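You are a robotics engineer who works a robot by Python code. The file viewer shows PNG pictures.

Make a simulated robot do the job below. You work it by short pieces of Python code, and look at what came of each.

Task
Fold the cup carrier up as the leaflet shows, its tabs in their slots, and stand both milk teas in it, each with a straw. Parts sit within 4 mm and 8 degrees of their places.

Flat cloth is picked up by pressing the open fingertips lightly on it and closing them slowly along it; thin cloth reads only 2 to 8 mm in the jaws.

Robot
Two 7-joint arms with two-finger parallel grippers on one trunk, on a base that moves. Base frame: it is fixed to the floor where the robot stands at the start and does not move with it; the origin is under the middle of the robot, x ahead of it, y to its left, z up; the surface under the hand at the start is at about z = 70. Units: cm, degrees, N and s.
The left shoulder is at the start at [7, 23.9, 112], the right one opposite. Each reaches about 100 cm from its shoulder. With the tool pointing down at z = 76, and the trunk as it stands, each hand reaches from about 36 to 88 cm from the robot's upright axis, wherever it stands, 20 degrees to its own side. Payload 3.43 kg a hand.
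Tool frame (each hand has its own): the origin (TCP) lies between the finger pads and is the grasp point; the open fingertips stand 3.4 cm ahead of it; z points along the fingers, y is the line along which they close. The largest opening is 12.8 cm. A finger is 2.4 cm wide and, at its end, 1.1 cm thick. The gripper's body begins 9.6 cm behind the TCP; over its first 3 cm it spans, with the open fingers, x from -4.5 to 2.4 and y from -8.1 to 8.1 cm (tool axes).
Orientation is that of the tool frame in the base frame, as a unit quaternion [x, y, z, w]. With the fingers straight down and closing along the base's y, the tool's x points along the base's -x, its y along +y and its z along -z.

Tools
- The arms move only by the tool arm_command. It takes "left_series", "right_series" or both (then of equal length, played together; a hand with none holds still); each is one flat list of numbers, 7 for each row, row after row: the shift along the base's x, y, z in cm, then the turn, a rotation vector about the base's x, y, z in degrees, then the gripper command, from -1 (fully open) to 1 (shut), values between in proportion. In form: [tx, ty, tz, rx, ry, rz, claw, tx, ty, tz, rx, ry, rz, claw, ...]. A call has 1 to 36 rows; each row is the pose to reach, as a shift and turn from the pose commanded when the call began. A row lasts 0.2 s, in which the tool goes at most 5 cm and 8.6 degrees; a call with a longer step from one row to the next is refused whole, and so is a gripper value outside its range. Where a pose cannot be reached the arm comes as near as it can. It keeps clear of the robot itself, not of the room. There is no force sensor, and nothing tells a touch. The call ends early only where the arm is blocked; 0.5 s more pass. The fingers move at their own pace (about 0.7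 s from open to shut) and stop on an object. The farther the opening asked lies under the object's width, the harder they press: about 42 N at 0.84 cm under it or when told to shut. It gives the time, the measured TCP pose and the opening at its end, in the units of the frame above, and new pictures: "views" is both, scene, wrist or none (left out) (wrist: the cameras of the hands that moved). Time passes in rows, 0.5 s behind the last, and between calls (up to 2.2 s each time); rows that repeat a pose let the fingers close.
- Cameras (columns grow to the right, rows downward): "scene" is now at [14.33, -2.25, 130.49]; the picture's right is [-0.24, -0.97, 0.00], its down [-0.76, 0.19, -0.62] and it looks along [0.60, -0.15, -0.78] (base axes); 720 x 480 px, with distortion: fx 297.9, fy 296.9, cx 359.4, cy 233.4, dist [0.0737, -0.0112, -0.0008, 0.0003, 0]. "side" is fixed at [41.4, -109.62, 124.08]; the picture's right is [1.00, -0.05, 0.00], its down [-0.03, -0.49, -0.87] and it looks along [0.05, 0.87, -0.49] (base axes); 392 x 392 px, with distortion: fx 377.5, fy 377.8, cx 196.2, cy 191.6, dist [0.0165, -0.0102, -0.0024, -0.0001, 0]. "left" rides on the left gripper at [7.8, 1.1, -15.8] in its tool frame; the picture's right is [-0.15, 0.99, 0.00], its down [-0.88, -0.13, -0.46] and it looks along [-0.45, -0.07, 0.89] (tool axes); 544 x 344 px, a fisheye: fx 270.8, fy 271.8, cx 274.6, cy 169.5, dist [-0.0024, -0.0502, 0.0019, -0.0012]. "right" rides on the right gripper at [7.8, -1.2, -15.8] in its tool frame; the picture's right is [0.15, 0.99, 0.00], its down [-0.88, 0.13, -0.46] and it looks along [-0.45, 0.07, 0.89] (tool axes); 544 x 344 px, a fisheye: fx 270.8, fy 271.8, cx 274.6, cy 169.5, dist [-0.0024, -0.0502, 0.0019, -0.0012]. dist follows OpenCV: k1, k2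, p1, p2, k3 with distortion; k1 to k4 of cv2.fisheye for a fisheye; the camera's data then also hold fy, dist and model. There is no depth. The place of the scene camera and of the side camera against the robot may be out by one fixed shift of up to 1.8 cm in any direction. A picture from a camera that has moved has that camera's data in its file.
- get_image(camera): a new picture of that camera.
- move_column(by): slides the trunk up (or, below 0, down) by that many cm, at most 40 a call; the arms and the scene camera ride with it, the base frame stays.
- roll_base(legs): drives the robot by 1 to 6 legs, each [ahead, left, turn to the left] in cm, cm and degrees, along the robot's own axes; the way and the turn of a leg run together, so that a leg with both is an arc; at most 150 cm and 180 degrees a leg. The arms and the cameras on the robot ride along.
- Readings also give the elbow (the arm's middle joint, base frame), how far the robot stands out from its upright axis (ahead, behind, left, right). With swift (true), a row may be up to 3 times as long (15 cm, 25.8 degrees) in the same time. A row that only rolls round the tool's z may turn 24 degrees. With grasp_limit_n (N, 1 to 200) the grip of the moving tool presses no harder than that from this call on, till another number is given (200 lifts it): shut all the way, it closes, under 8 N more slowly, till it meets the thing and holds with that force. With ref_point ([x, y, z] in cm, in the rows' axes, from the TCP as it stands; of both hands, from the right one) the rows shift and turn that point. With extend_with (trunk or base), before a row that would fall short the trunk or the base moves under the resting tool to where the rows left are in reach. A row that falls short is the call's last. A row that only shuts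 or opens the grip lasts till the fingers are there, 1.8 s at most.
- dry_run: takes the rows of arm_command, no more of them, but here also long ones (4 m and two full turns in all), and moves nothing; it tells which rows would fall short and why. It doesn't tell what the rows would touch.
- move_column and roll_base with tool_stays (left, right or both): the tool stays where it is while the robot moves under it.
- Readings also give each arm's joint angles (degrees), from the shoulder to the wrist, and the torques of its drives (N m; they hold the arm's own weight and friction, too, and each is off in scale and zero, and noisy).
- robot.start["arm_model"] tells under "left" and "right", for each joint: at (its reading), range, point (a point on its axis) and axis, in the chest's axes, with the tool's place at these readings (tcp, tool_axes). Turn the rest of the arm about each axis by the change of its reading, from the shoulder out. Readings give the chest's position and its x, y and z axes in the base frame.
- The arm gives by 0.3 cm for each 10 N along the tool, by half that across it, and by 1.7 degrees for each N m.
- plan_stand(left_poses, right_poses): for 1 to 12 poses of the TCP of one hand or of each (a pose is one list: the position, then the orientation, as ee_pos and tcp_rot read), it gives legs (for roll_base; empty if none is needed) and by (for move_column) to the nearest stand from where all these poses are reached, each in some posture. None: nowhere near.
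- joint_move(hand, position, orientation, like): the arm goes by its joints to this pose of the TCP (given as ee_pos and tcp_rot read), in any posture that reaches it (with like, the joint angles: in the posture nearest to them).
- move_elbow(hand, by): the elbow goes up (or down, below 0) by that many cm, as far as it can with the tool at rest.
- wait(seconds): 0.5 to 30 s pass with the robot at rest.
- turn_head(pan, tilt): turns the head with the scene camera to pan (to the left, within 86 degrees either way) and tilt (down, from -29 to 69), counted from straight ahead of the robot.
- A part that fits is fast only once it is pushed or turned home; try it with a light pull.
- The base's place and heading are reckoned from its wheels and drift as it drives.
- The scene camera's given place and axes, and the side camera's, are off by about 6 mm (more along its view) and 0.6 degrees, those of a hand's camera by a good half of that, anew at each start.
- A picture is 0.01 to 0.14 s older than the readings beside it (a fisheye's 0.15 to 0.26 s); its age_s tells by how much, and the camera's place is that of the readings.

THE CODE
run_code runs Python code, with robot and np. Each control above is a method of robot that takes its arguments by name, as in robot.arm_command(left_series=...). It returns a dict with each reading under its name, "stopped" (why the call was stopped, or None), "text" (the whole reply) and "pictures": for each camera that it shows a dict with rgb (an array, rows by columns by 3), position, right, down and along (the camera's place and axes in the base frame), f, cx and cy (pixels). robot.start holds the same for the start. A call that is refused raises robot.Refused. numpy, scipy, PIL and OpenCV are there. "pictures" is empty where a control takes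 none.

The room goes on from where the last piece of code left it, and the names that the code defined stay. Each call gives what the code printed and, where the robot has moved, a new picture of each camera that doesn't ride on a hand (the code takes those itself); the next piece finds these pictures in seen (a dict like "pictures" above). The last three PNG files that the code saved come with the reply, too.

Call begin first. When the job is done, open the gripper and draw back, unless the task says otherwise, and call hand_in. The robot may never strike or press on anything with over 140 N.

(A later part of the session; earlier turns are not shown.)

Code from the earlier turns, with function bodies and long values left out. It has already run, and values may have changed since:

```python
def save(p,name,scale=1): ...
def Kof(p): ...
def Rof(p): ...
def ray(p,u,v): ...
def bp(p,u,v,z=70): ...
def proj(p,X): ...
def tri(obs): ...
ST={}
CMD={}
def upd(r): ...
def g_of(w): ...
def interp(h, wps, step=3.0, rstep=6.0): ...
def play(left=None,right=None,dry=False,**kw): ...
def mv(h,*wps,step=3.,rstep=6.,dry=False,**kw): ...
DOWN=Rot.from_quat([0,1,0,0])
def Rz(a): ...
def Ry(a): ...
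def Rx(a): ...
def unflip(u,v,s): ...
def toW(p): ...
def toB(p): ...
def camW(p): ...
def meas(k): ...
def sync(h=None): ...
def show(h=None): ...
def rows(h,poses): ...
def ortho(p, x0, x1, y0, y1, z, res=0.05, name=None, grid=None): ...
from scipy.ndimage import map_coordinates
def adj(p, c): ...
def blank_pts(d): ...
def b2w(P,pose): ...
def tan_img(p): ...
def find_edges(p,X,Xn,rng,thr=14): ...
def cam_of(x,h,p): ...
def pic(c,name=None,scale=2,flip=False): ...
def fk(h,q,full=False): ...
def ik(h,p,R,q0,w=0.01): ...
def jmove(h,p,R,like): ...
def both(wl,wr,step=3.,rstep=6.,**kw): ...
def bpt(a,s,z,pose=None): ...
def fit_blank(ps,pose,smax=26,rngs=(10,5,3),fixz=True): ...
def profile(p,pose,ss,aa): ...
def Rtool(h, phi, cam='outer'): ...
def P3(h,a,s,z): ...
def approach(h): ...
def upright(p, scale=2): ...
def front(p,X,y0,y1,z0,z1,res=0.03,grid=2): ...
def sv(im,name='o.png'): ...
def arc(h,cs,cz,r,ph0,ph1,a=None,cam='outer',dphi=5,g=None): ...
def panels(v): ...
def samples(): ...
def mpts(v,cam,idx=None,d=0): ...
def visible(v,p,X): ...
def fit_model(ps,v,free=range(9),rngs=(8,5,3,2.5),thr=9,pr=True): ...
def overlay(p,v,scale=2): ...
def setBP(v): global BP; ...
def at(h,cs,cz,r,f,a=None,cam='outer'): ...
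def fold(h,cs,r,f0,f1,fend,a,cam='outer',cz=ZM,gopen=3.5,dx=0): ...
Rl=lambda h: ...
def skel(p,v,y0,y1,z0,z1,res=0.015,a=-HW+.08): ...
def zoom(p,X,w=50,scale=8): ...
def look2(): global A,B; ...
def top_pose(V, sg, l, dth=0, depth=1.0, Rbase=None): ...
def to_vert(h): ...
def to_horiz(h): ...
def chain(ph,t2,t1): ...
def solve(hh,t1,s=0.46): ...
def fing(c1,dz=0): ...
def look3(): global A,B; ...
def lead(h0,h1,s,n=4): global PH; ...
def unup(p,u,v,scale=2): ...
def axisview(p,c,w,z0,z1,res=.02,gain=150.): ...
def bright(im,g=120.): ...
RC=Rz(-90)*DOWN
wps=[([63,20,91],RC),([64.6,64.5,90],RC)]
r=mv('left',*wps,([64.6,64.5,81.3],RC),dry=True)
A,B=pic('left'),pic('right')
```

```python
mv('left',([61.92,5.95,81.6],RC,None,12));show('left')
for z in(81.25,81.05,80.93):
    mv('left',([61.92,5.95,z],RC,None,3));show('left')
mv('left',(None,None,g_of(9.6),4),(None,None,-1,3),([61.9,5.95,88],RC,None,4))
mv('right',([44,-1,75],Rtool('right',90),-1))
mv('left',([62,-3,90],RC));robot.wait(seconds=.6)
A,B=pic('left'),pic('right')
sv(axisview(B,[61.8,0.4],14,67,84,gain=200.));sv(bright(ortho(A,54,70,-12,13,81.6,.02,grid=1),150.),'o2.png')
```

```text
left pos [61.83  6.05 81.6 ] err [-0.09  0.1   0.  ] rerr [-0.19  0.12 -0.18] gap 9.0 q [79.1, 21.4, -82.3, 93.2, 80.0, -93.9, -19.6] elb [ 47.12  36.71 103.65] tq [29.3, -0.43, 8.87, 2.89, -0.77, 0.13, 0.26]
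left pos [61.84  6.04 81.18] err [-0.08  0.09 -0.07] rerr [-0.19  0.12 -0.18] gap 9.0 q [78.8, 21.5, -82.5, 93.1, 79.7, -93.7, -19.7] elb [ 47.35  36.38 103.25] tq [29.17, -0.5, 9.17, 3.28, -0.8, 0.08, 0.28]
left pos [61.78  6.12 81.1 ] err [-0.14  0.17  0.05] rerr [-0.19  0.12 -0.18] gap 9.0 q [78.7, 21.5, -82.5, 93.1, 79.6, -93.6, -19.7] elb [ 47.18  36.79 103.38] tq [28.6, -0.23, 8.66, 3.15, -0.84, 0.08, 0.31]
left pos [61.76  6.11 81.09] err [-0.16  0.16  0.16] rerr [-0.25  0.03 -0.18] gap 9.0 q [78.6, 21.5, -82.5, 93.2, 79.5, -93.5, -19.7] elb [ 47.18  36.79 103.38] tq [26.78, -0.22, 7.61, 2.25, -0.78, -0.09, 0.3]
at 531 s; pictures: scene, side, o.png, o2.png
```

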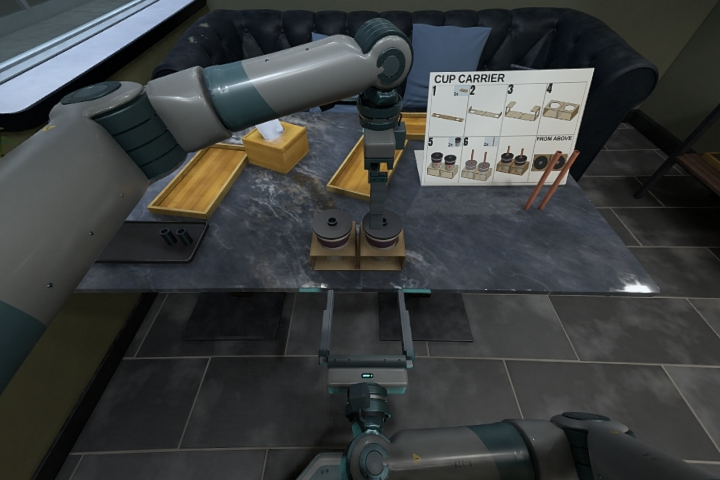

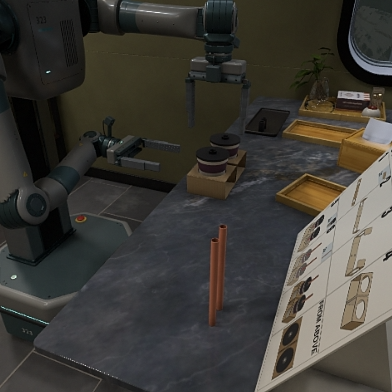

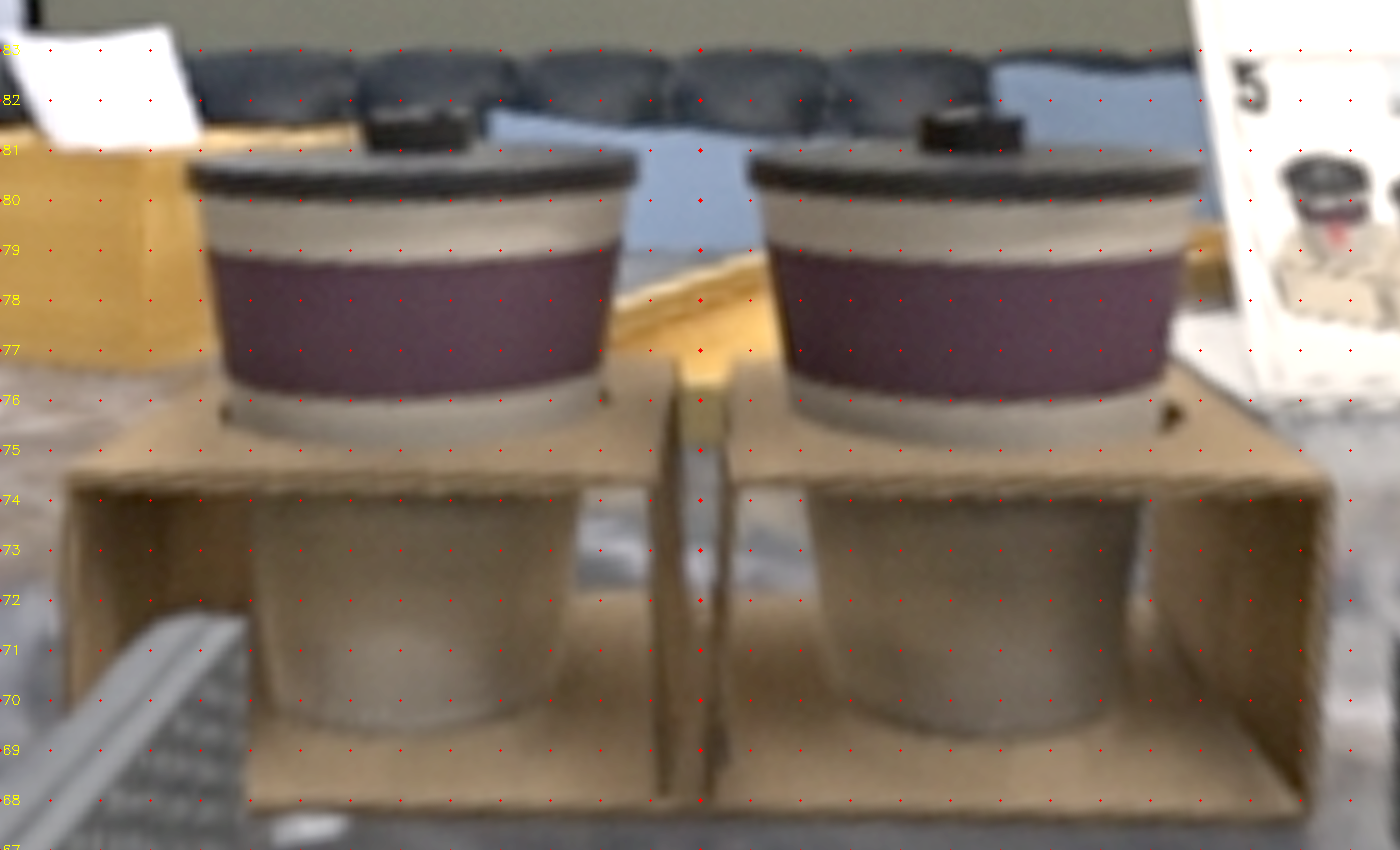

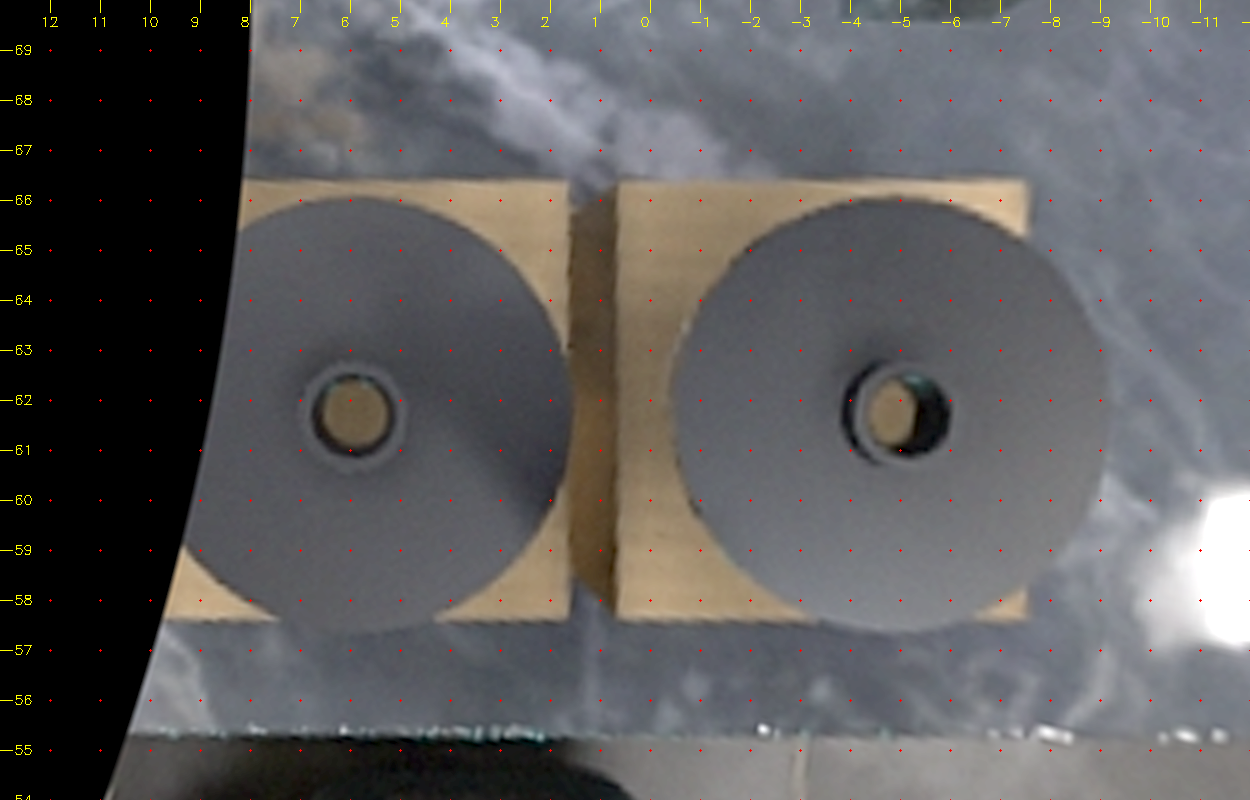

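```python
HL,HR=np.array([61.7,5.92]),np.array([61.72,-5.15])
setBP([61.8,.4,0]);Rp=Rz(90)*DOWN
mv('left',([58,20,92],RC),*to_horiz('left')[1:],([44,20,80],Rtool('left',90),-1))
mv('right',([43,-15,77],Rtool('right',90)),*to_vert('right')[:4],([60,-32,98],Rp))
wps=[([76.3,-40,98],Rp,g_of(6))]
r=mv('right',*wps,([76.3,-50,102],Rp),dry=True)
if 'every row' in r['text']:
    mv('right',*wps);show();robot.wait(seconds=.6);T1=pic('right')
    mv('right',([76.3,-47,97],Rp));robot.wait(seconds=.6);T2=pic('right')
    mv('right',([70,-48,97],DOWN,-1));robot.wait(seconds=.6);T3=pic('right');show('right')
    sv(np.vstack([np.array(upright(t)) for t in(T2,T3)]))
```

```text
every row is in reach
left pos [43.92 20.08 79.99] err [-0.08  0.08 -0.01] rerr [-0.24  0.36  0.35] gap 12.77 q [32.9, 47.4, -102.0, 139.5, -65.8, -98.0, -87.7] elb [23.4  53.39 84.33] tq [10.77, 7.59, 2.21, 8.6, -1.94, 0.02, 0.37]
right pos [ 76.4  -40.08  98.22] err [ 0.1  -0.08  0.22] rerr [0.12 0.19 0.17] gap 6.06 q [95.4, 35.8, -80.8, 52.0, 86.0, -102.4, -73.8] elb [ 43.52 -46.28 114.96] tq [22.83, -0.19, 8.55, 1.56, 0.03, 0.19, -0.14]
right pos [ 70.14 -47.97  97.05] err [0.14 0.03 0.05] rerr [-0.14  0.09 -0.13] gap 12.77 q [91.5, 49.3, -76.3, 66.6, 84.9, -103.8, 17.0] elb [ 37.43 -54.34 112.89] tq [18.94, 0.41, 10.79, 1.89, 0.3, 0.21, -0.18]
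at 559 s; pictures: scene, side, o.png
```

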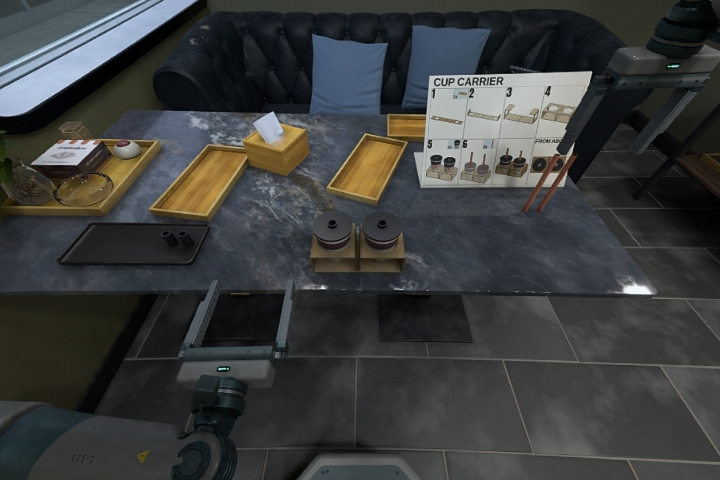

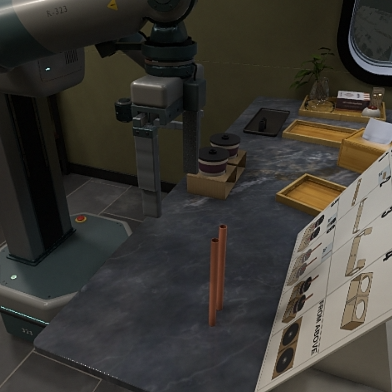

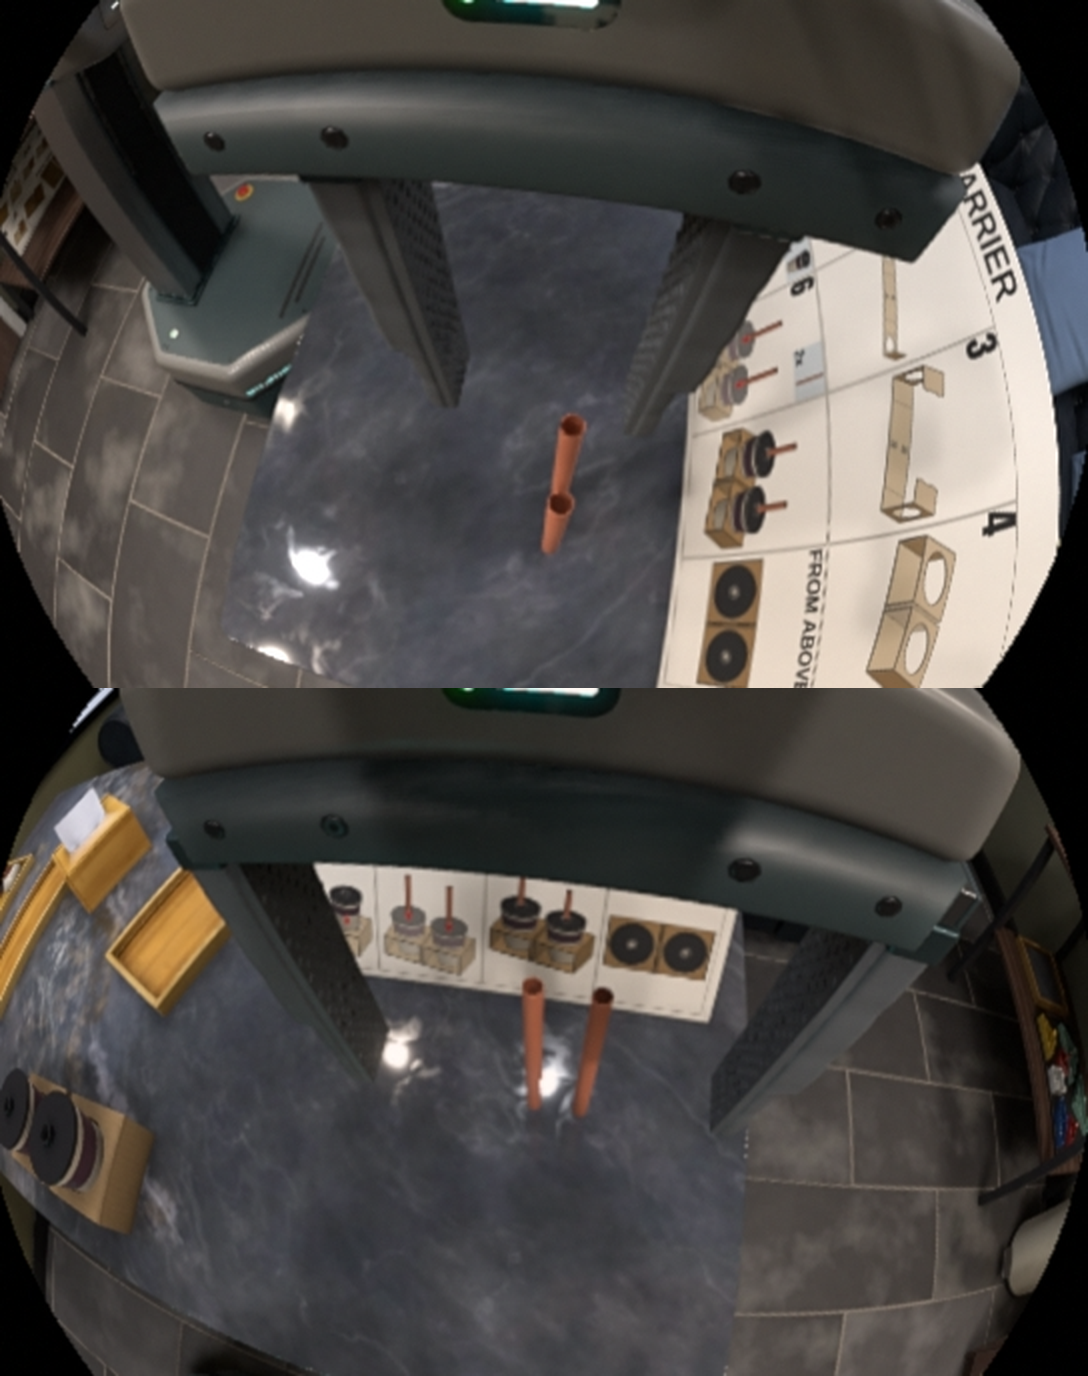

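```python
s1,e=tri([(T2,*unup(T2,572,426)),(T3,*unup(T3,533,987-688))]);print(s1,e)
s2,e=tri([(T2,*unup(T2,560,504)),(T3,*unup(T3,603,997-688))]);print(s2,e)
print(bp(T3,*unup(T3,534,1105-688),70),bp(T3,*unup(T3,582,1112-688),70),bp(T2,*unup(T2,549,546),70))
sv(np.hstack([ortho(t,73,81,-54,-43,s1[2],.02,grid=1) for t in(T1,T2,T3)]))
sv(axisview(T3,(s1+s2)/2,5,68,92,.03,gain=220.),'o2.png')
```

```text
[ 77.54 -46.28  88.  ] [0.03, 0.03]
[ 77.53 -50.07  87.96] [0.05, 0.05]
[ 77.43 -46.28  70.  ] [ 77.42 -50.31  70.  ] [ 77.46 -50.1   70.  ]
at 559 s; pictures: o.png, o2.png
```

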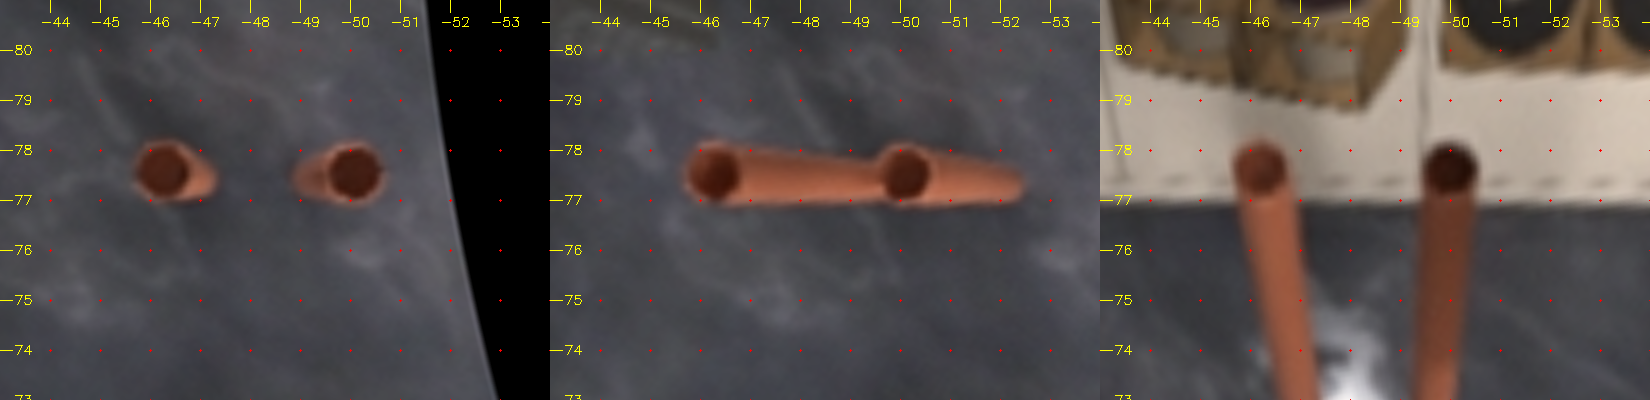

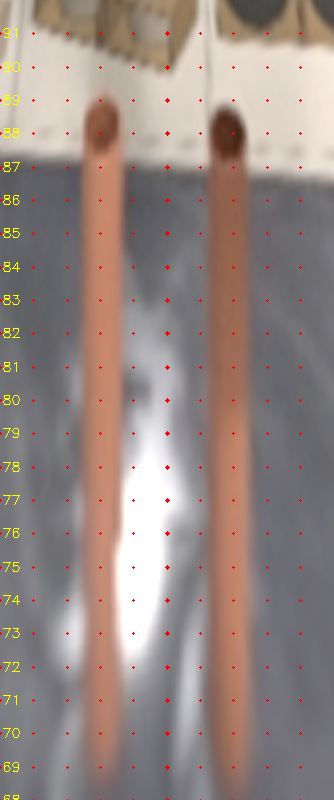

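```python
mv('right',([77.42,-46.25,96],Rp,g_of(3.6)),([77.42,-46.25,92.3],Rp,None,4));show('right');robot.wait(seconds=.6)
B=pic('right');i1=ortho(B,73,81,-53,-41,88,.015,grid=1)
print(meas('right')[0])
sv(i1)
```

```text
right pos [ 77.5  -46.21  92.31] err [0.08 0.04 0.01] rerr [0.28 0.23 0.01] gap 3.57 q [89.6, 36.2, -78.0, 42.5, 81.3, -97.7, -84.2] elb [ 43.5  -46.54 112.38] tq [22.61, -0.21, 7.82, 1.76, 0.11, 0.21, -0.19]
[ 77.5  -46.21  92.31]
at 564 s; pictures: scene, side, o.png
```

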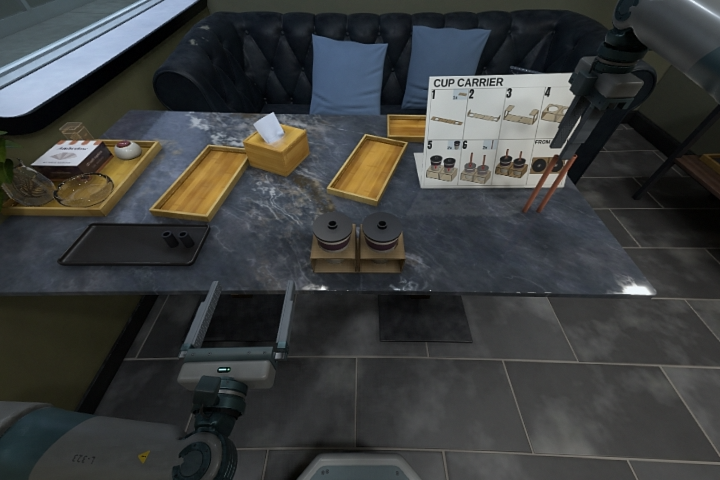

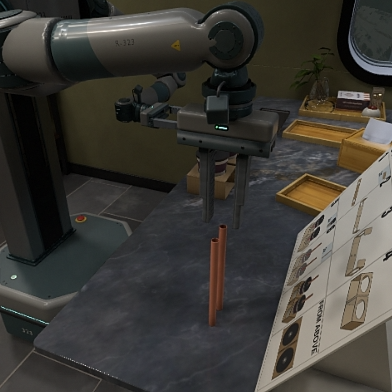

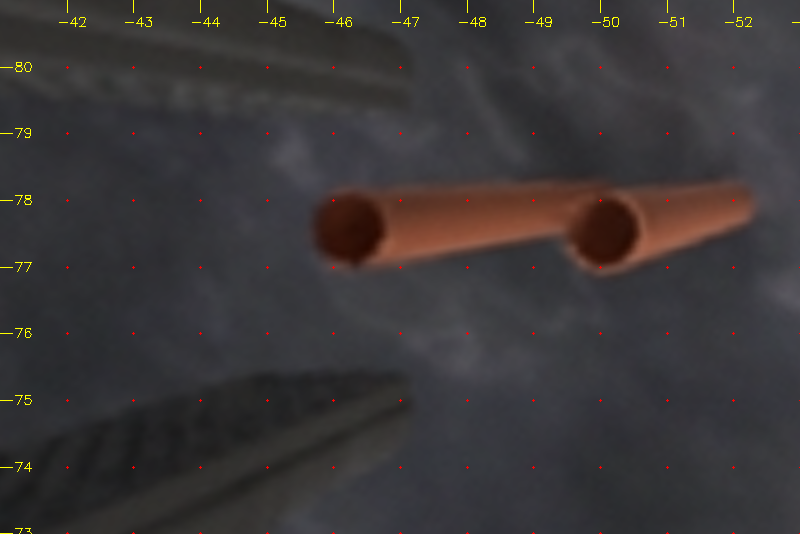

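```python
mv('right',([77.54,-46.28,86.5],Rp,None,8));show('right')
mv('right',(None,None,g_of(2.0),3));mv('right',(None,None,g_of(.3),8),grasp_limit_n=7);show('right');GS=meas('right')[0]
mv('right',([77.54,-46.28,88],Rp,None,4),([77.54,-46.28,100.5],Rp),step=2.5);show('right');robot.wait(seconds=.5)
B=pic('right');sv(upright(B))
```

```text
right pos [ 77.49 -46.34  86.71] err [-0.05 -0.06  0.21] rerr [0.28 0.23 0.01] gap 3.57 q [86.3, 36.4, -80.9, 42.7, 83.1, -92.5, -84.0] elb [ 43.33 -46.54 109.3 ] tq [22.04, 1.31, 7.99, 1.92, 0.13, 0.2, -0.09]
right pos [ 77.63 -46.27  86.59] err [0.09 0.01 0.09] rerr [0.   0.   0.08] gap 1.16 q [86.3, 36.5, -80.9, 43.2, 82.8, -92.5, -83.6] elb [ 43.65 -46.73 109.64] tq [22.14, 0.88, 7.7, 1.74, 0.24, 0.2, -0.14]
right pos [ 77.55 -46.26 100.45] err [ 0.01  0.02 -0.05] rerr [0.   0.   0.08] gap 1.16 q [97.1, 33.8, -79.8, 37.5, 82.2, -103.2, -86.6] elb [ 43.99 -44.84 116.99] tq [23.13, -1.5, 6.51, 1.6, 0.01, 0.04, -0.17]
at 572 s; pictures: scene, side, o.png
```

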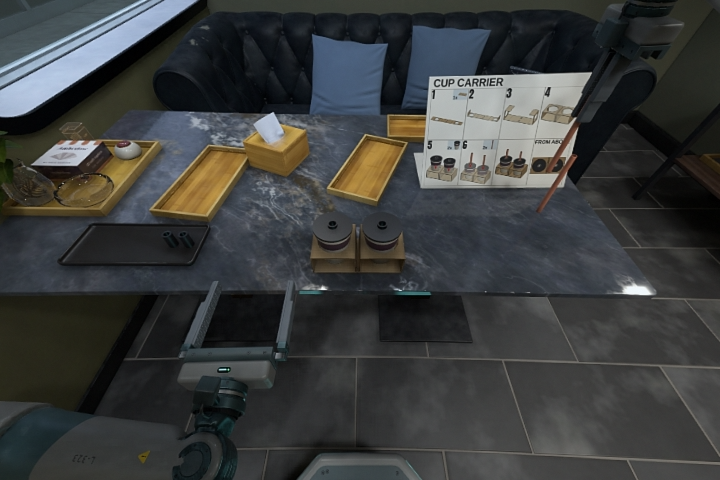

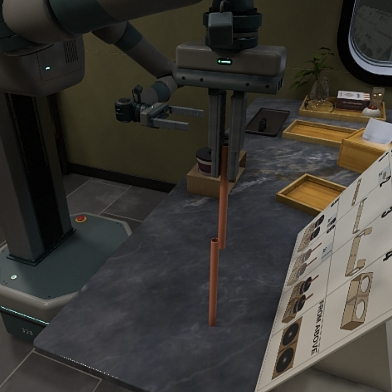

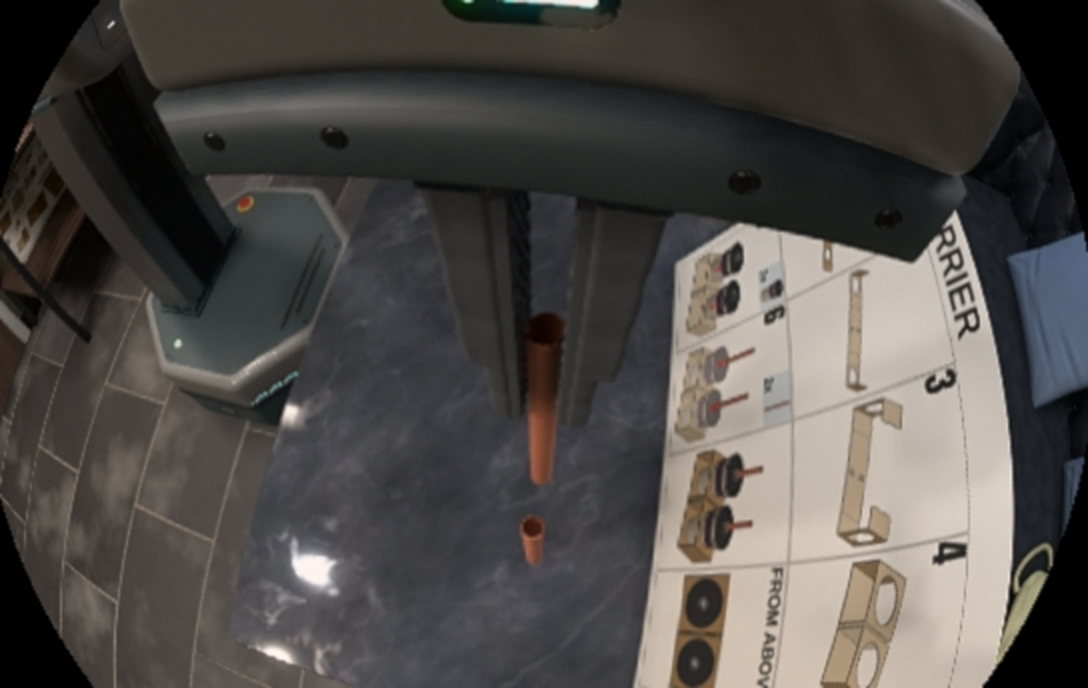

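```python
mv('left',([48,7,78],Rtool('left',90),-1))
r=mv('right',([66,-25,101],Rp),([61.65,5.95,101],Rp),([61.65,5.95,99.0],Rp),dry=True)
if 'every row' in r['text']:
    mv('right',([66,-25,101],Rp),([61.65,5.95,101],Rp),([61.65,5.95,99.0],Rp,None,4));show()
def look4(H):
    global A,B
    robot.wait(seconds=.6);A,B=pic('left'),pic('right')
    sv(np.hstack([axisview(A,H,3,79.5,87.5,.01,gain=170.),axisview(B,H,3,77,85,.01,gain=170.)]))
look4(HL)
```

```text
every row is in reach
left pos [47.91  7.09 77.83] err [-0.09  0.09 -0.17] rerr [-0.21  0.2  -0.16] gap 12.77 q [31.4, 27.3, -94.8, 126.9, -61.5, -98.1, -96.2] elb [27.19 40.82 77.17] tq [13.03, 0.86, 3.12, 8.32, -1.82, 0.17, 0.33]
right pos [61.6   5.93 98.98] err [-0.05 -0.02 -0.02] rerr [0.16 0.03 0.08] gap 1.16 q [98.8, 6.6, -84.9, 80.4, 97.6, -97.2, -15.1] elb [ 49.33 -25.56 117.84] tq [21.13, 1.59, 11.77, 0.34, 0.14, 0.11, -0.16]
at 581 s; pictures: scene, side, o.png
```

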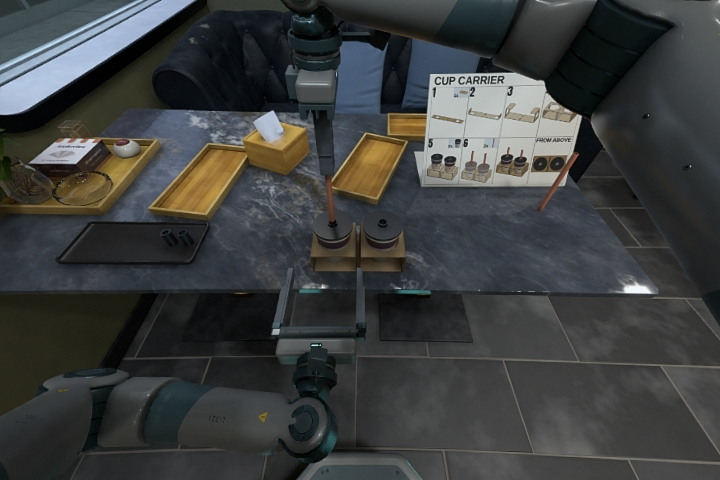

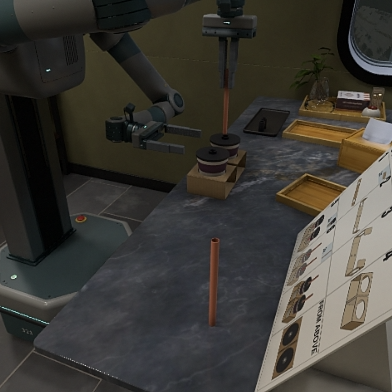

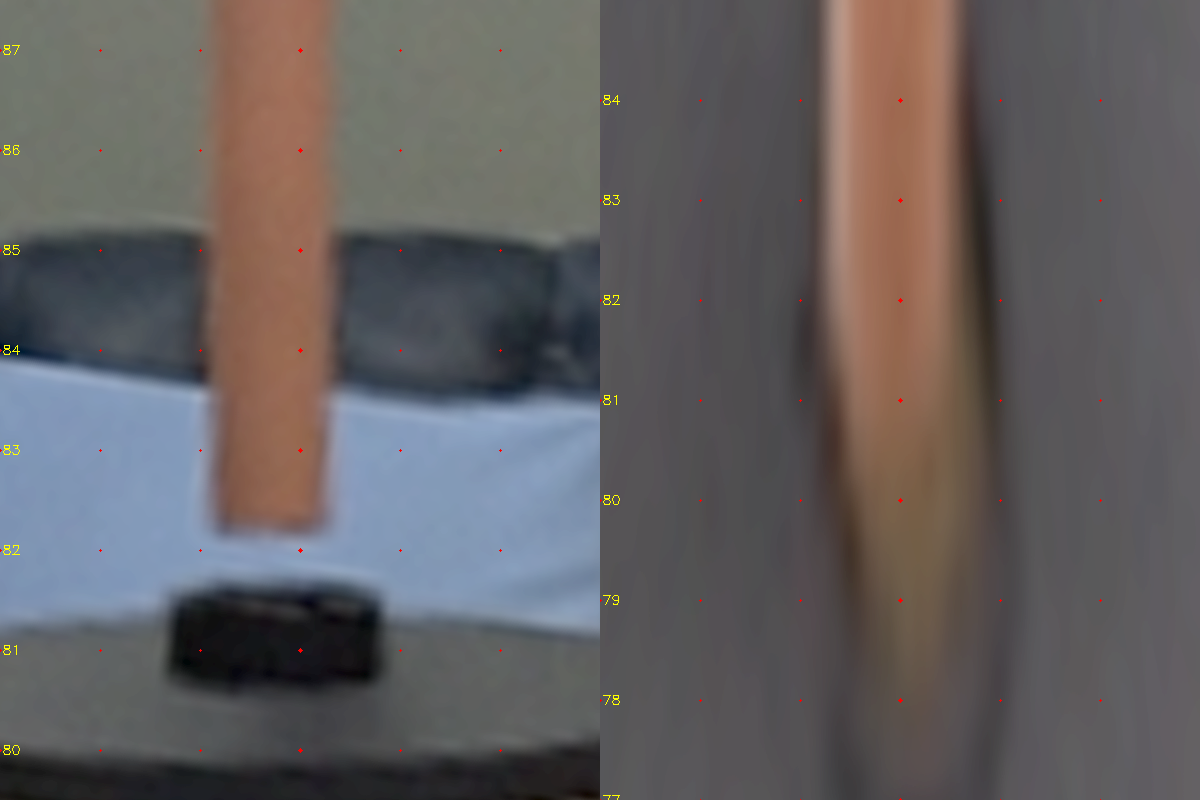

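```python
PS=np.array([61.77,5.9])
mv('right',([*PS,98.7],Rp,None,2))
for z in(97.9,97.2,96.5):
    mv('right',([*PS,z],Rp,None,3));show('right')
robot.wait(seconds=.6);A,B=pic('left'),pic('right')
sv(np.hstack([axisview(A,HL,3,79.5,87.5,.01,gain=170.),zoom(B,[*HL,88],50)]))
```

```text
right pos [61.66  5.85 97.86] err [-0.11 -0.05 -0.04] rerr [0.16 0.03 0.08] gap 1.16 q [98.0, 6.8, -85.3, 80.8, 96.9, -96.6, -15.1] elb [ 49.65 -25.59 117.47] tq [20.84, 0.55, 11.78, 0.17, 0.1, 0.16, -0.17]
right pos [61.74  5.9  97.31] err [-0.03  0.    0.11] rerr [0.16 0.03 0.08] gap 1.16 q [97.4, 6.7, -85.5, 80.9, 96.4, -96.2, -15.1] elb [ 49.94 -25.49 116.84] tq [21.1, 1.22, 11.63, 0.72, 0.07, 0.24, -0.11]
right pos [61.72  5.86 96.44] err [-0.05 -0.04 -0.06] rerr [0.16 0.03 0.08] gap 1.16 q [96.8, 6.8, -85.7, 81.3, 95.9, -95.8, -14.9] elb [ 49.71 -25.69 116.55] tq [21.2, 0.33, 11.27, 0.04, 0.03, 0.19, -0.17]
at 585 s; pictures: scene, side, o.png
```

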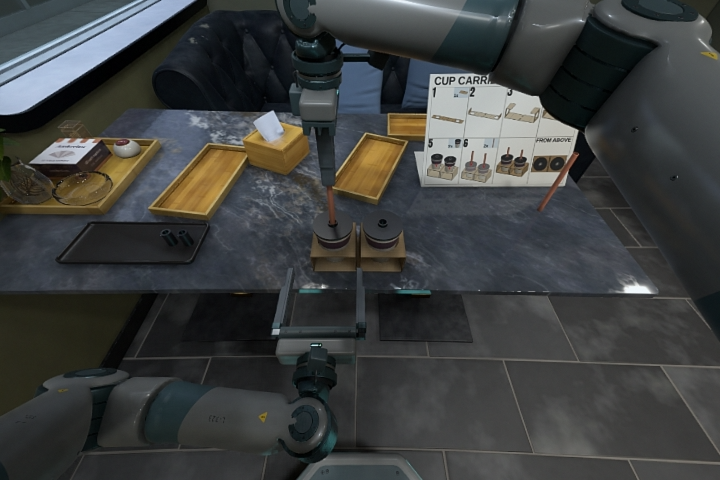

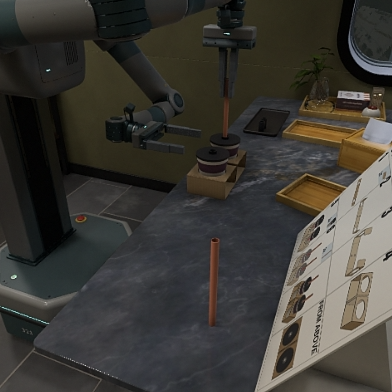

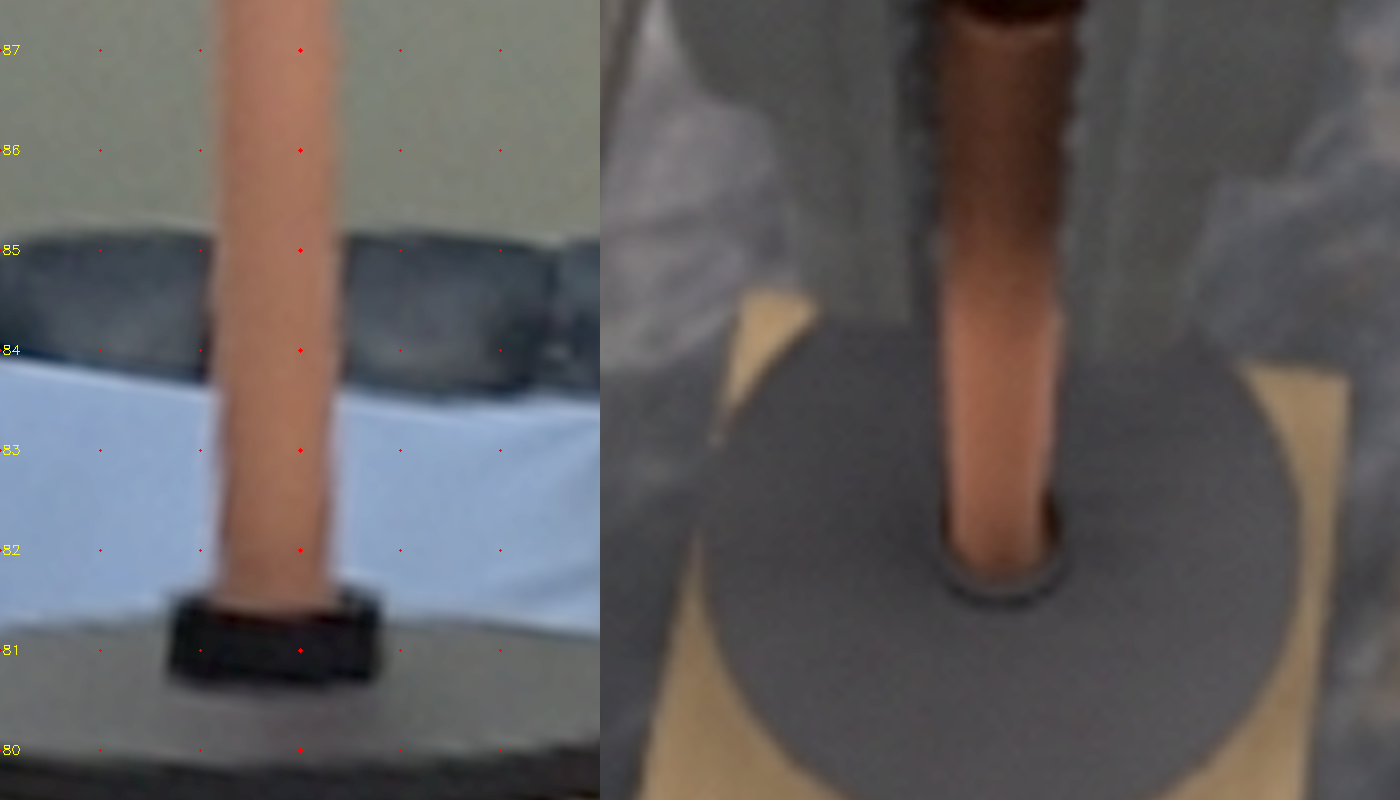

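```python
def straw_top():
    p=pic('right');t,R=meas('right');ls=np.arange(-2,5,.03)
    P=np.array([t-R.apply([0,0,l]) for l in ls]);uv=proj(p,P);f=p['rgb'].astype(float);I=f[...,0]-f[...,2]
    v=map_coordinates(I,[uv[:,1],uv[:,0]],order=1);k=np.where(v>8)[0]
    return round(ls[k.max()],2) if len(k) else None
print(straw_top())
for z in(94.5,92.5,90.5,89.5,88.5,88,87.6):
    mv('right',([*PS,z],Rp,None,4));e=meas('right')[0]-CMD['right'][0];s_=straw_top();print(z,e,ST['right_joint torques'][0],ST['right_joint torques'][2],s_)
    if e[2]>.25: break
robot.wait(seconds=.6);A,B=pic('left'),pic('right')
sv(np.hstack([axisview(A,HL,6,74,90,.02,gain=170.),zoom(B,[*HL,85],50)]))
```

```text
2.68
94.5 [-0.01 -0.    0.01] 21.15 11.6 2.38
92.5 [-0.02  0.13  0.04] 21.18 11.6 3.64
90.5 [ 0.11 -0.05  0.05] 21.19 11.71 2.47
89.5 [0.01 0.05 0.04] 21.18 11.8 4.66
88.5 [-0.06  0.08  0.02] 21.31 11.52 2.23
88 [ 0.07 -0.05 -0.01] 21.11 11.52 2.41
87.6 [-0.06  0.08 -0.1 ] 21.31 11.77 2.38
at 595 s; pictures: scene, side, o.png
```

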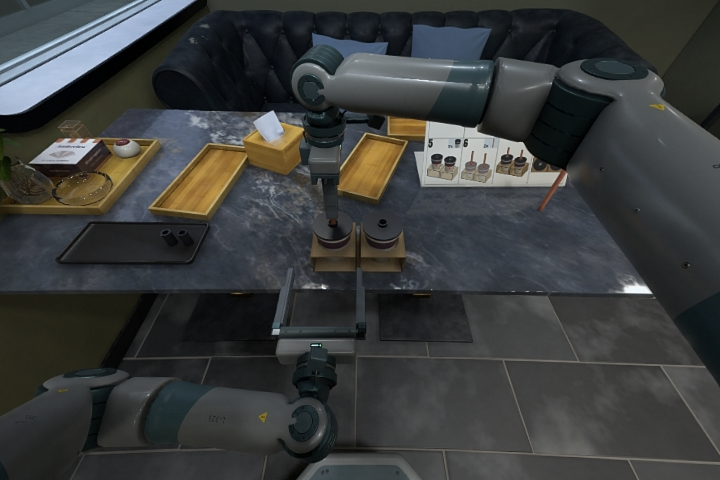

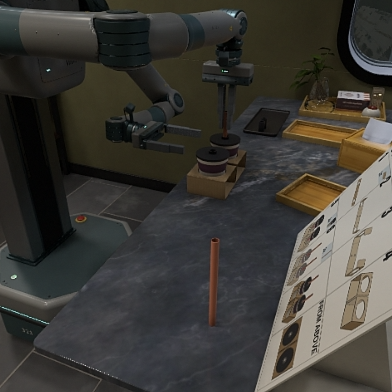

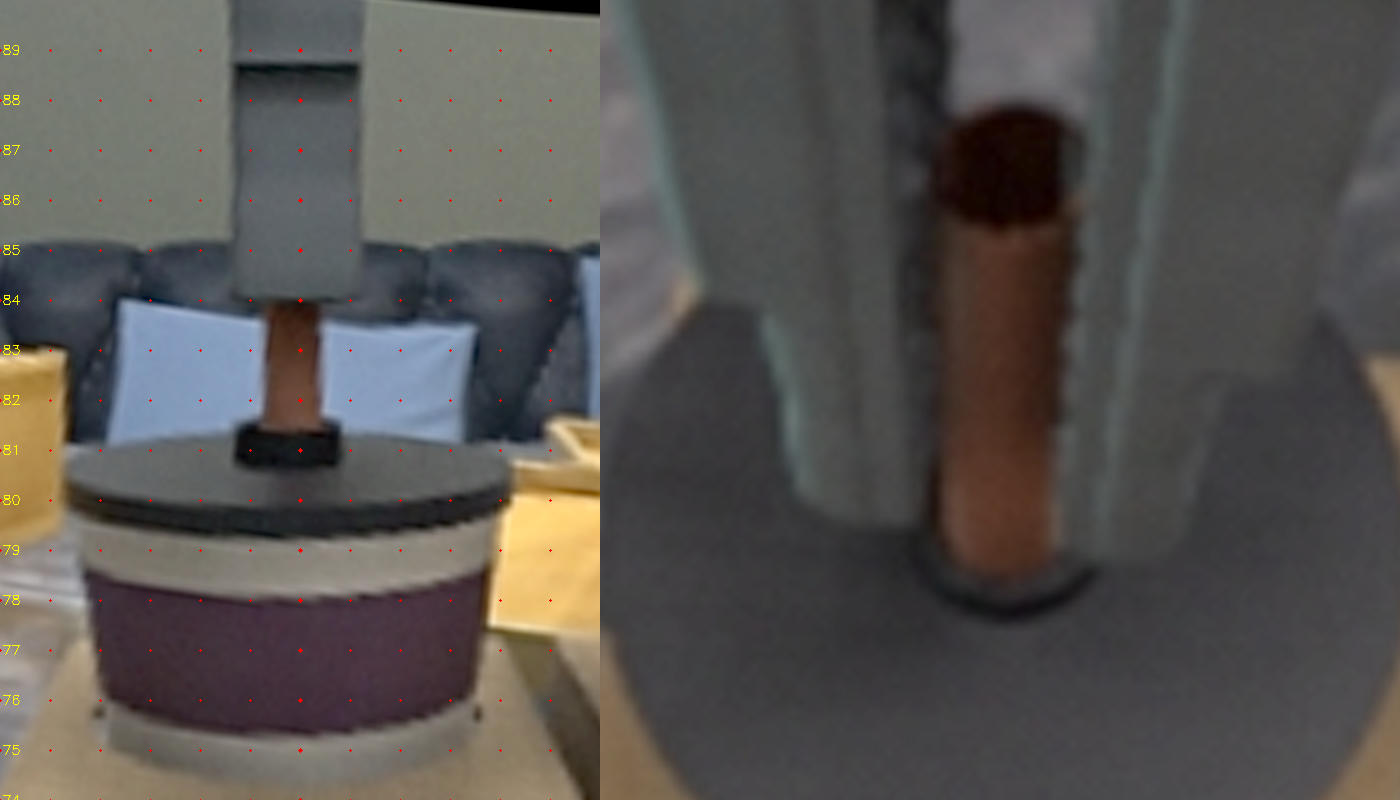

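```python
PS=np.array([61.77,5.98])
for z in(87.4,87.2,87.0,86.85,86.7):
    mv('right',([*PS,z],Rp,None,3));e=meas('right')[0]-CMD['right'][0];print(z,e,ST['right_joint torques'][0],ST['right_joint torques'][2])
    if e[2]>.17 and ST['right_joint torques'][0]<20: break
robot.wait(seconds=.6);A,B=pic('left'),pic('right')
sv(np.hstack([axisview(A,HL,6,74,90,.02,gain=170.),zoom(B,[*HL,85-87.6+z],50)]))
```

```text
87.4 [-0.04 -0.02 -0.06] 21.17 11.56
87.2 [-0.09 -0.12 -0.06] 20.38 11.26
87.0 [-0.1  -0.09  0.14] 19.18 10.34
86.85 [-0.01 -0.03  0.21] 19.67 9.48
at 598 s; pictures: scene, side, o.png
```

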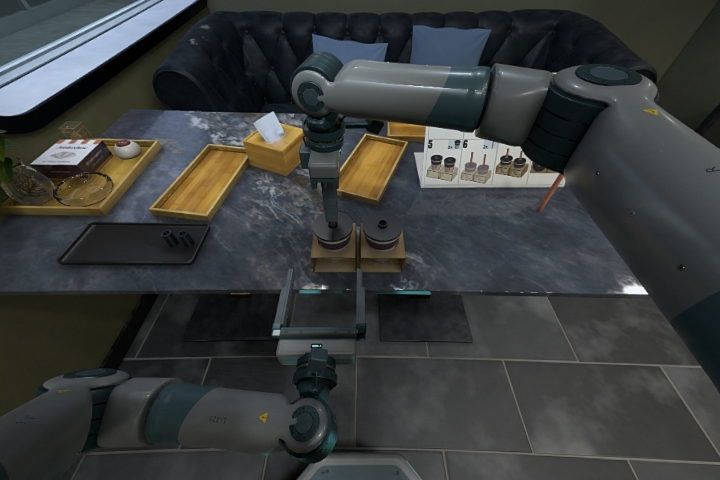

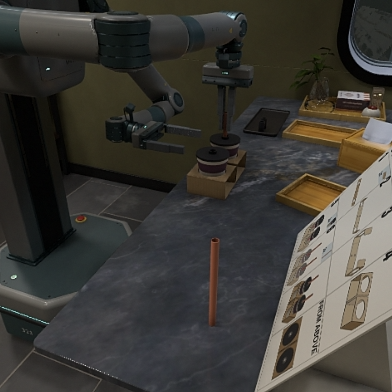

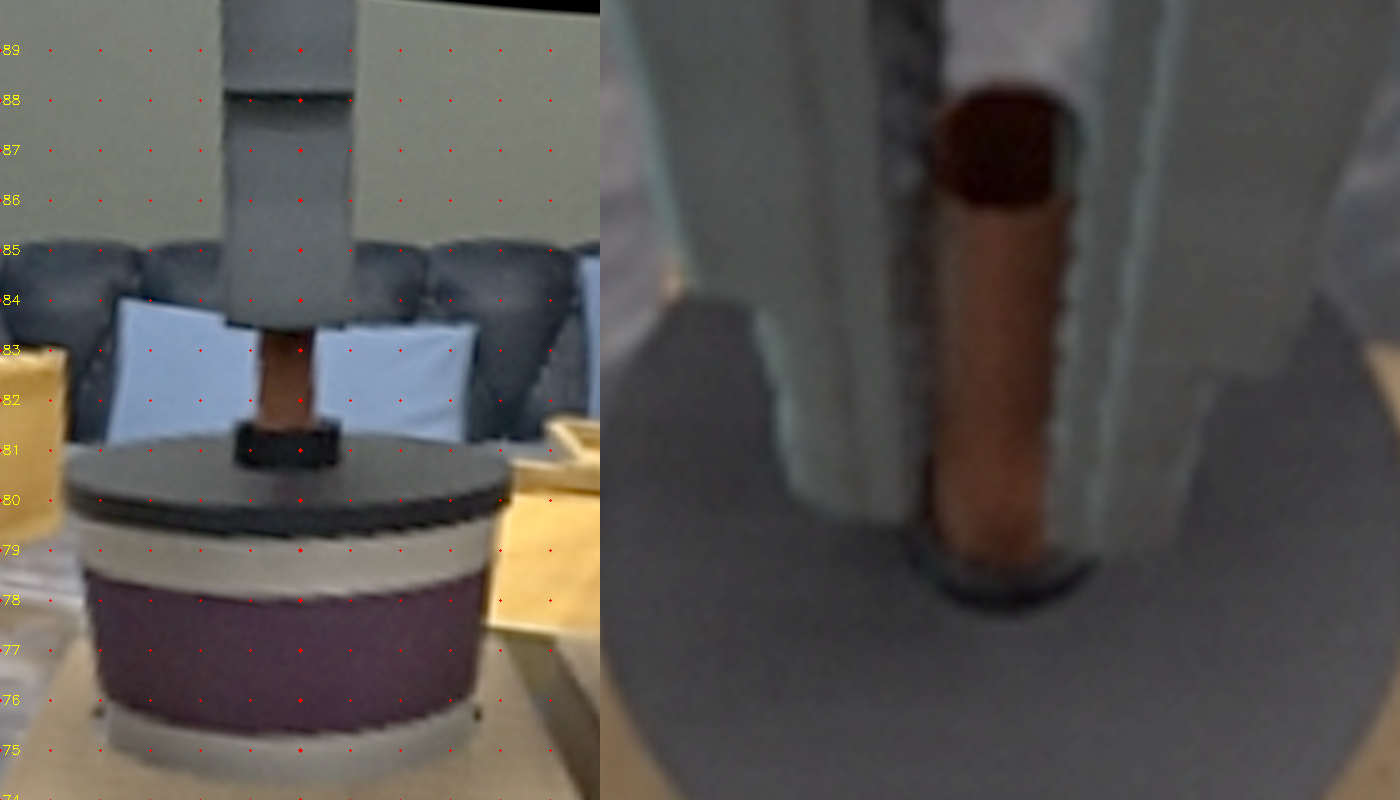

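```python
mv('right',([*PS,87.05],Rp,None,2),(None,None,g_of(1.8),4),(None,None,g_of(3.6),3),([*PS,96],Rp,None,5));robot.wait(seconds=.5)
A=pic('left');i1=axisview(A,HL,6,74,90,.02,gain=170.)
mv('right',([66,-25,98],Rp),([77.54,-50.07,98],Rp),([77.54,-50.07,92.3],Rp,None,4));show('right');robot.wait(seconds=.6)
B=pic('right');i2=ortho(B,72,84,-56,-44,88,.015,grid=1);sv(np.hstack([i1,i2[:800]]))
```

```text
right pos [ 77.49 -49.98  92.16] err [-0.05  0.09 -0.14] rerr [ 0.    0.   -0.08] gap 3.56 q [93.9, 36.2, -90.3, 36.0, 90.2, -93.5, -90.0] elb [ 43.35 -46.27 113.8 ] tq [21.96, -0.23, 6.97, 1.2, 0.09, 0.15, -0.11]
at 610 s; pictures: scene, side, o.png
```

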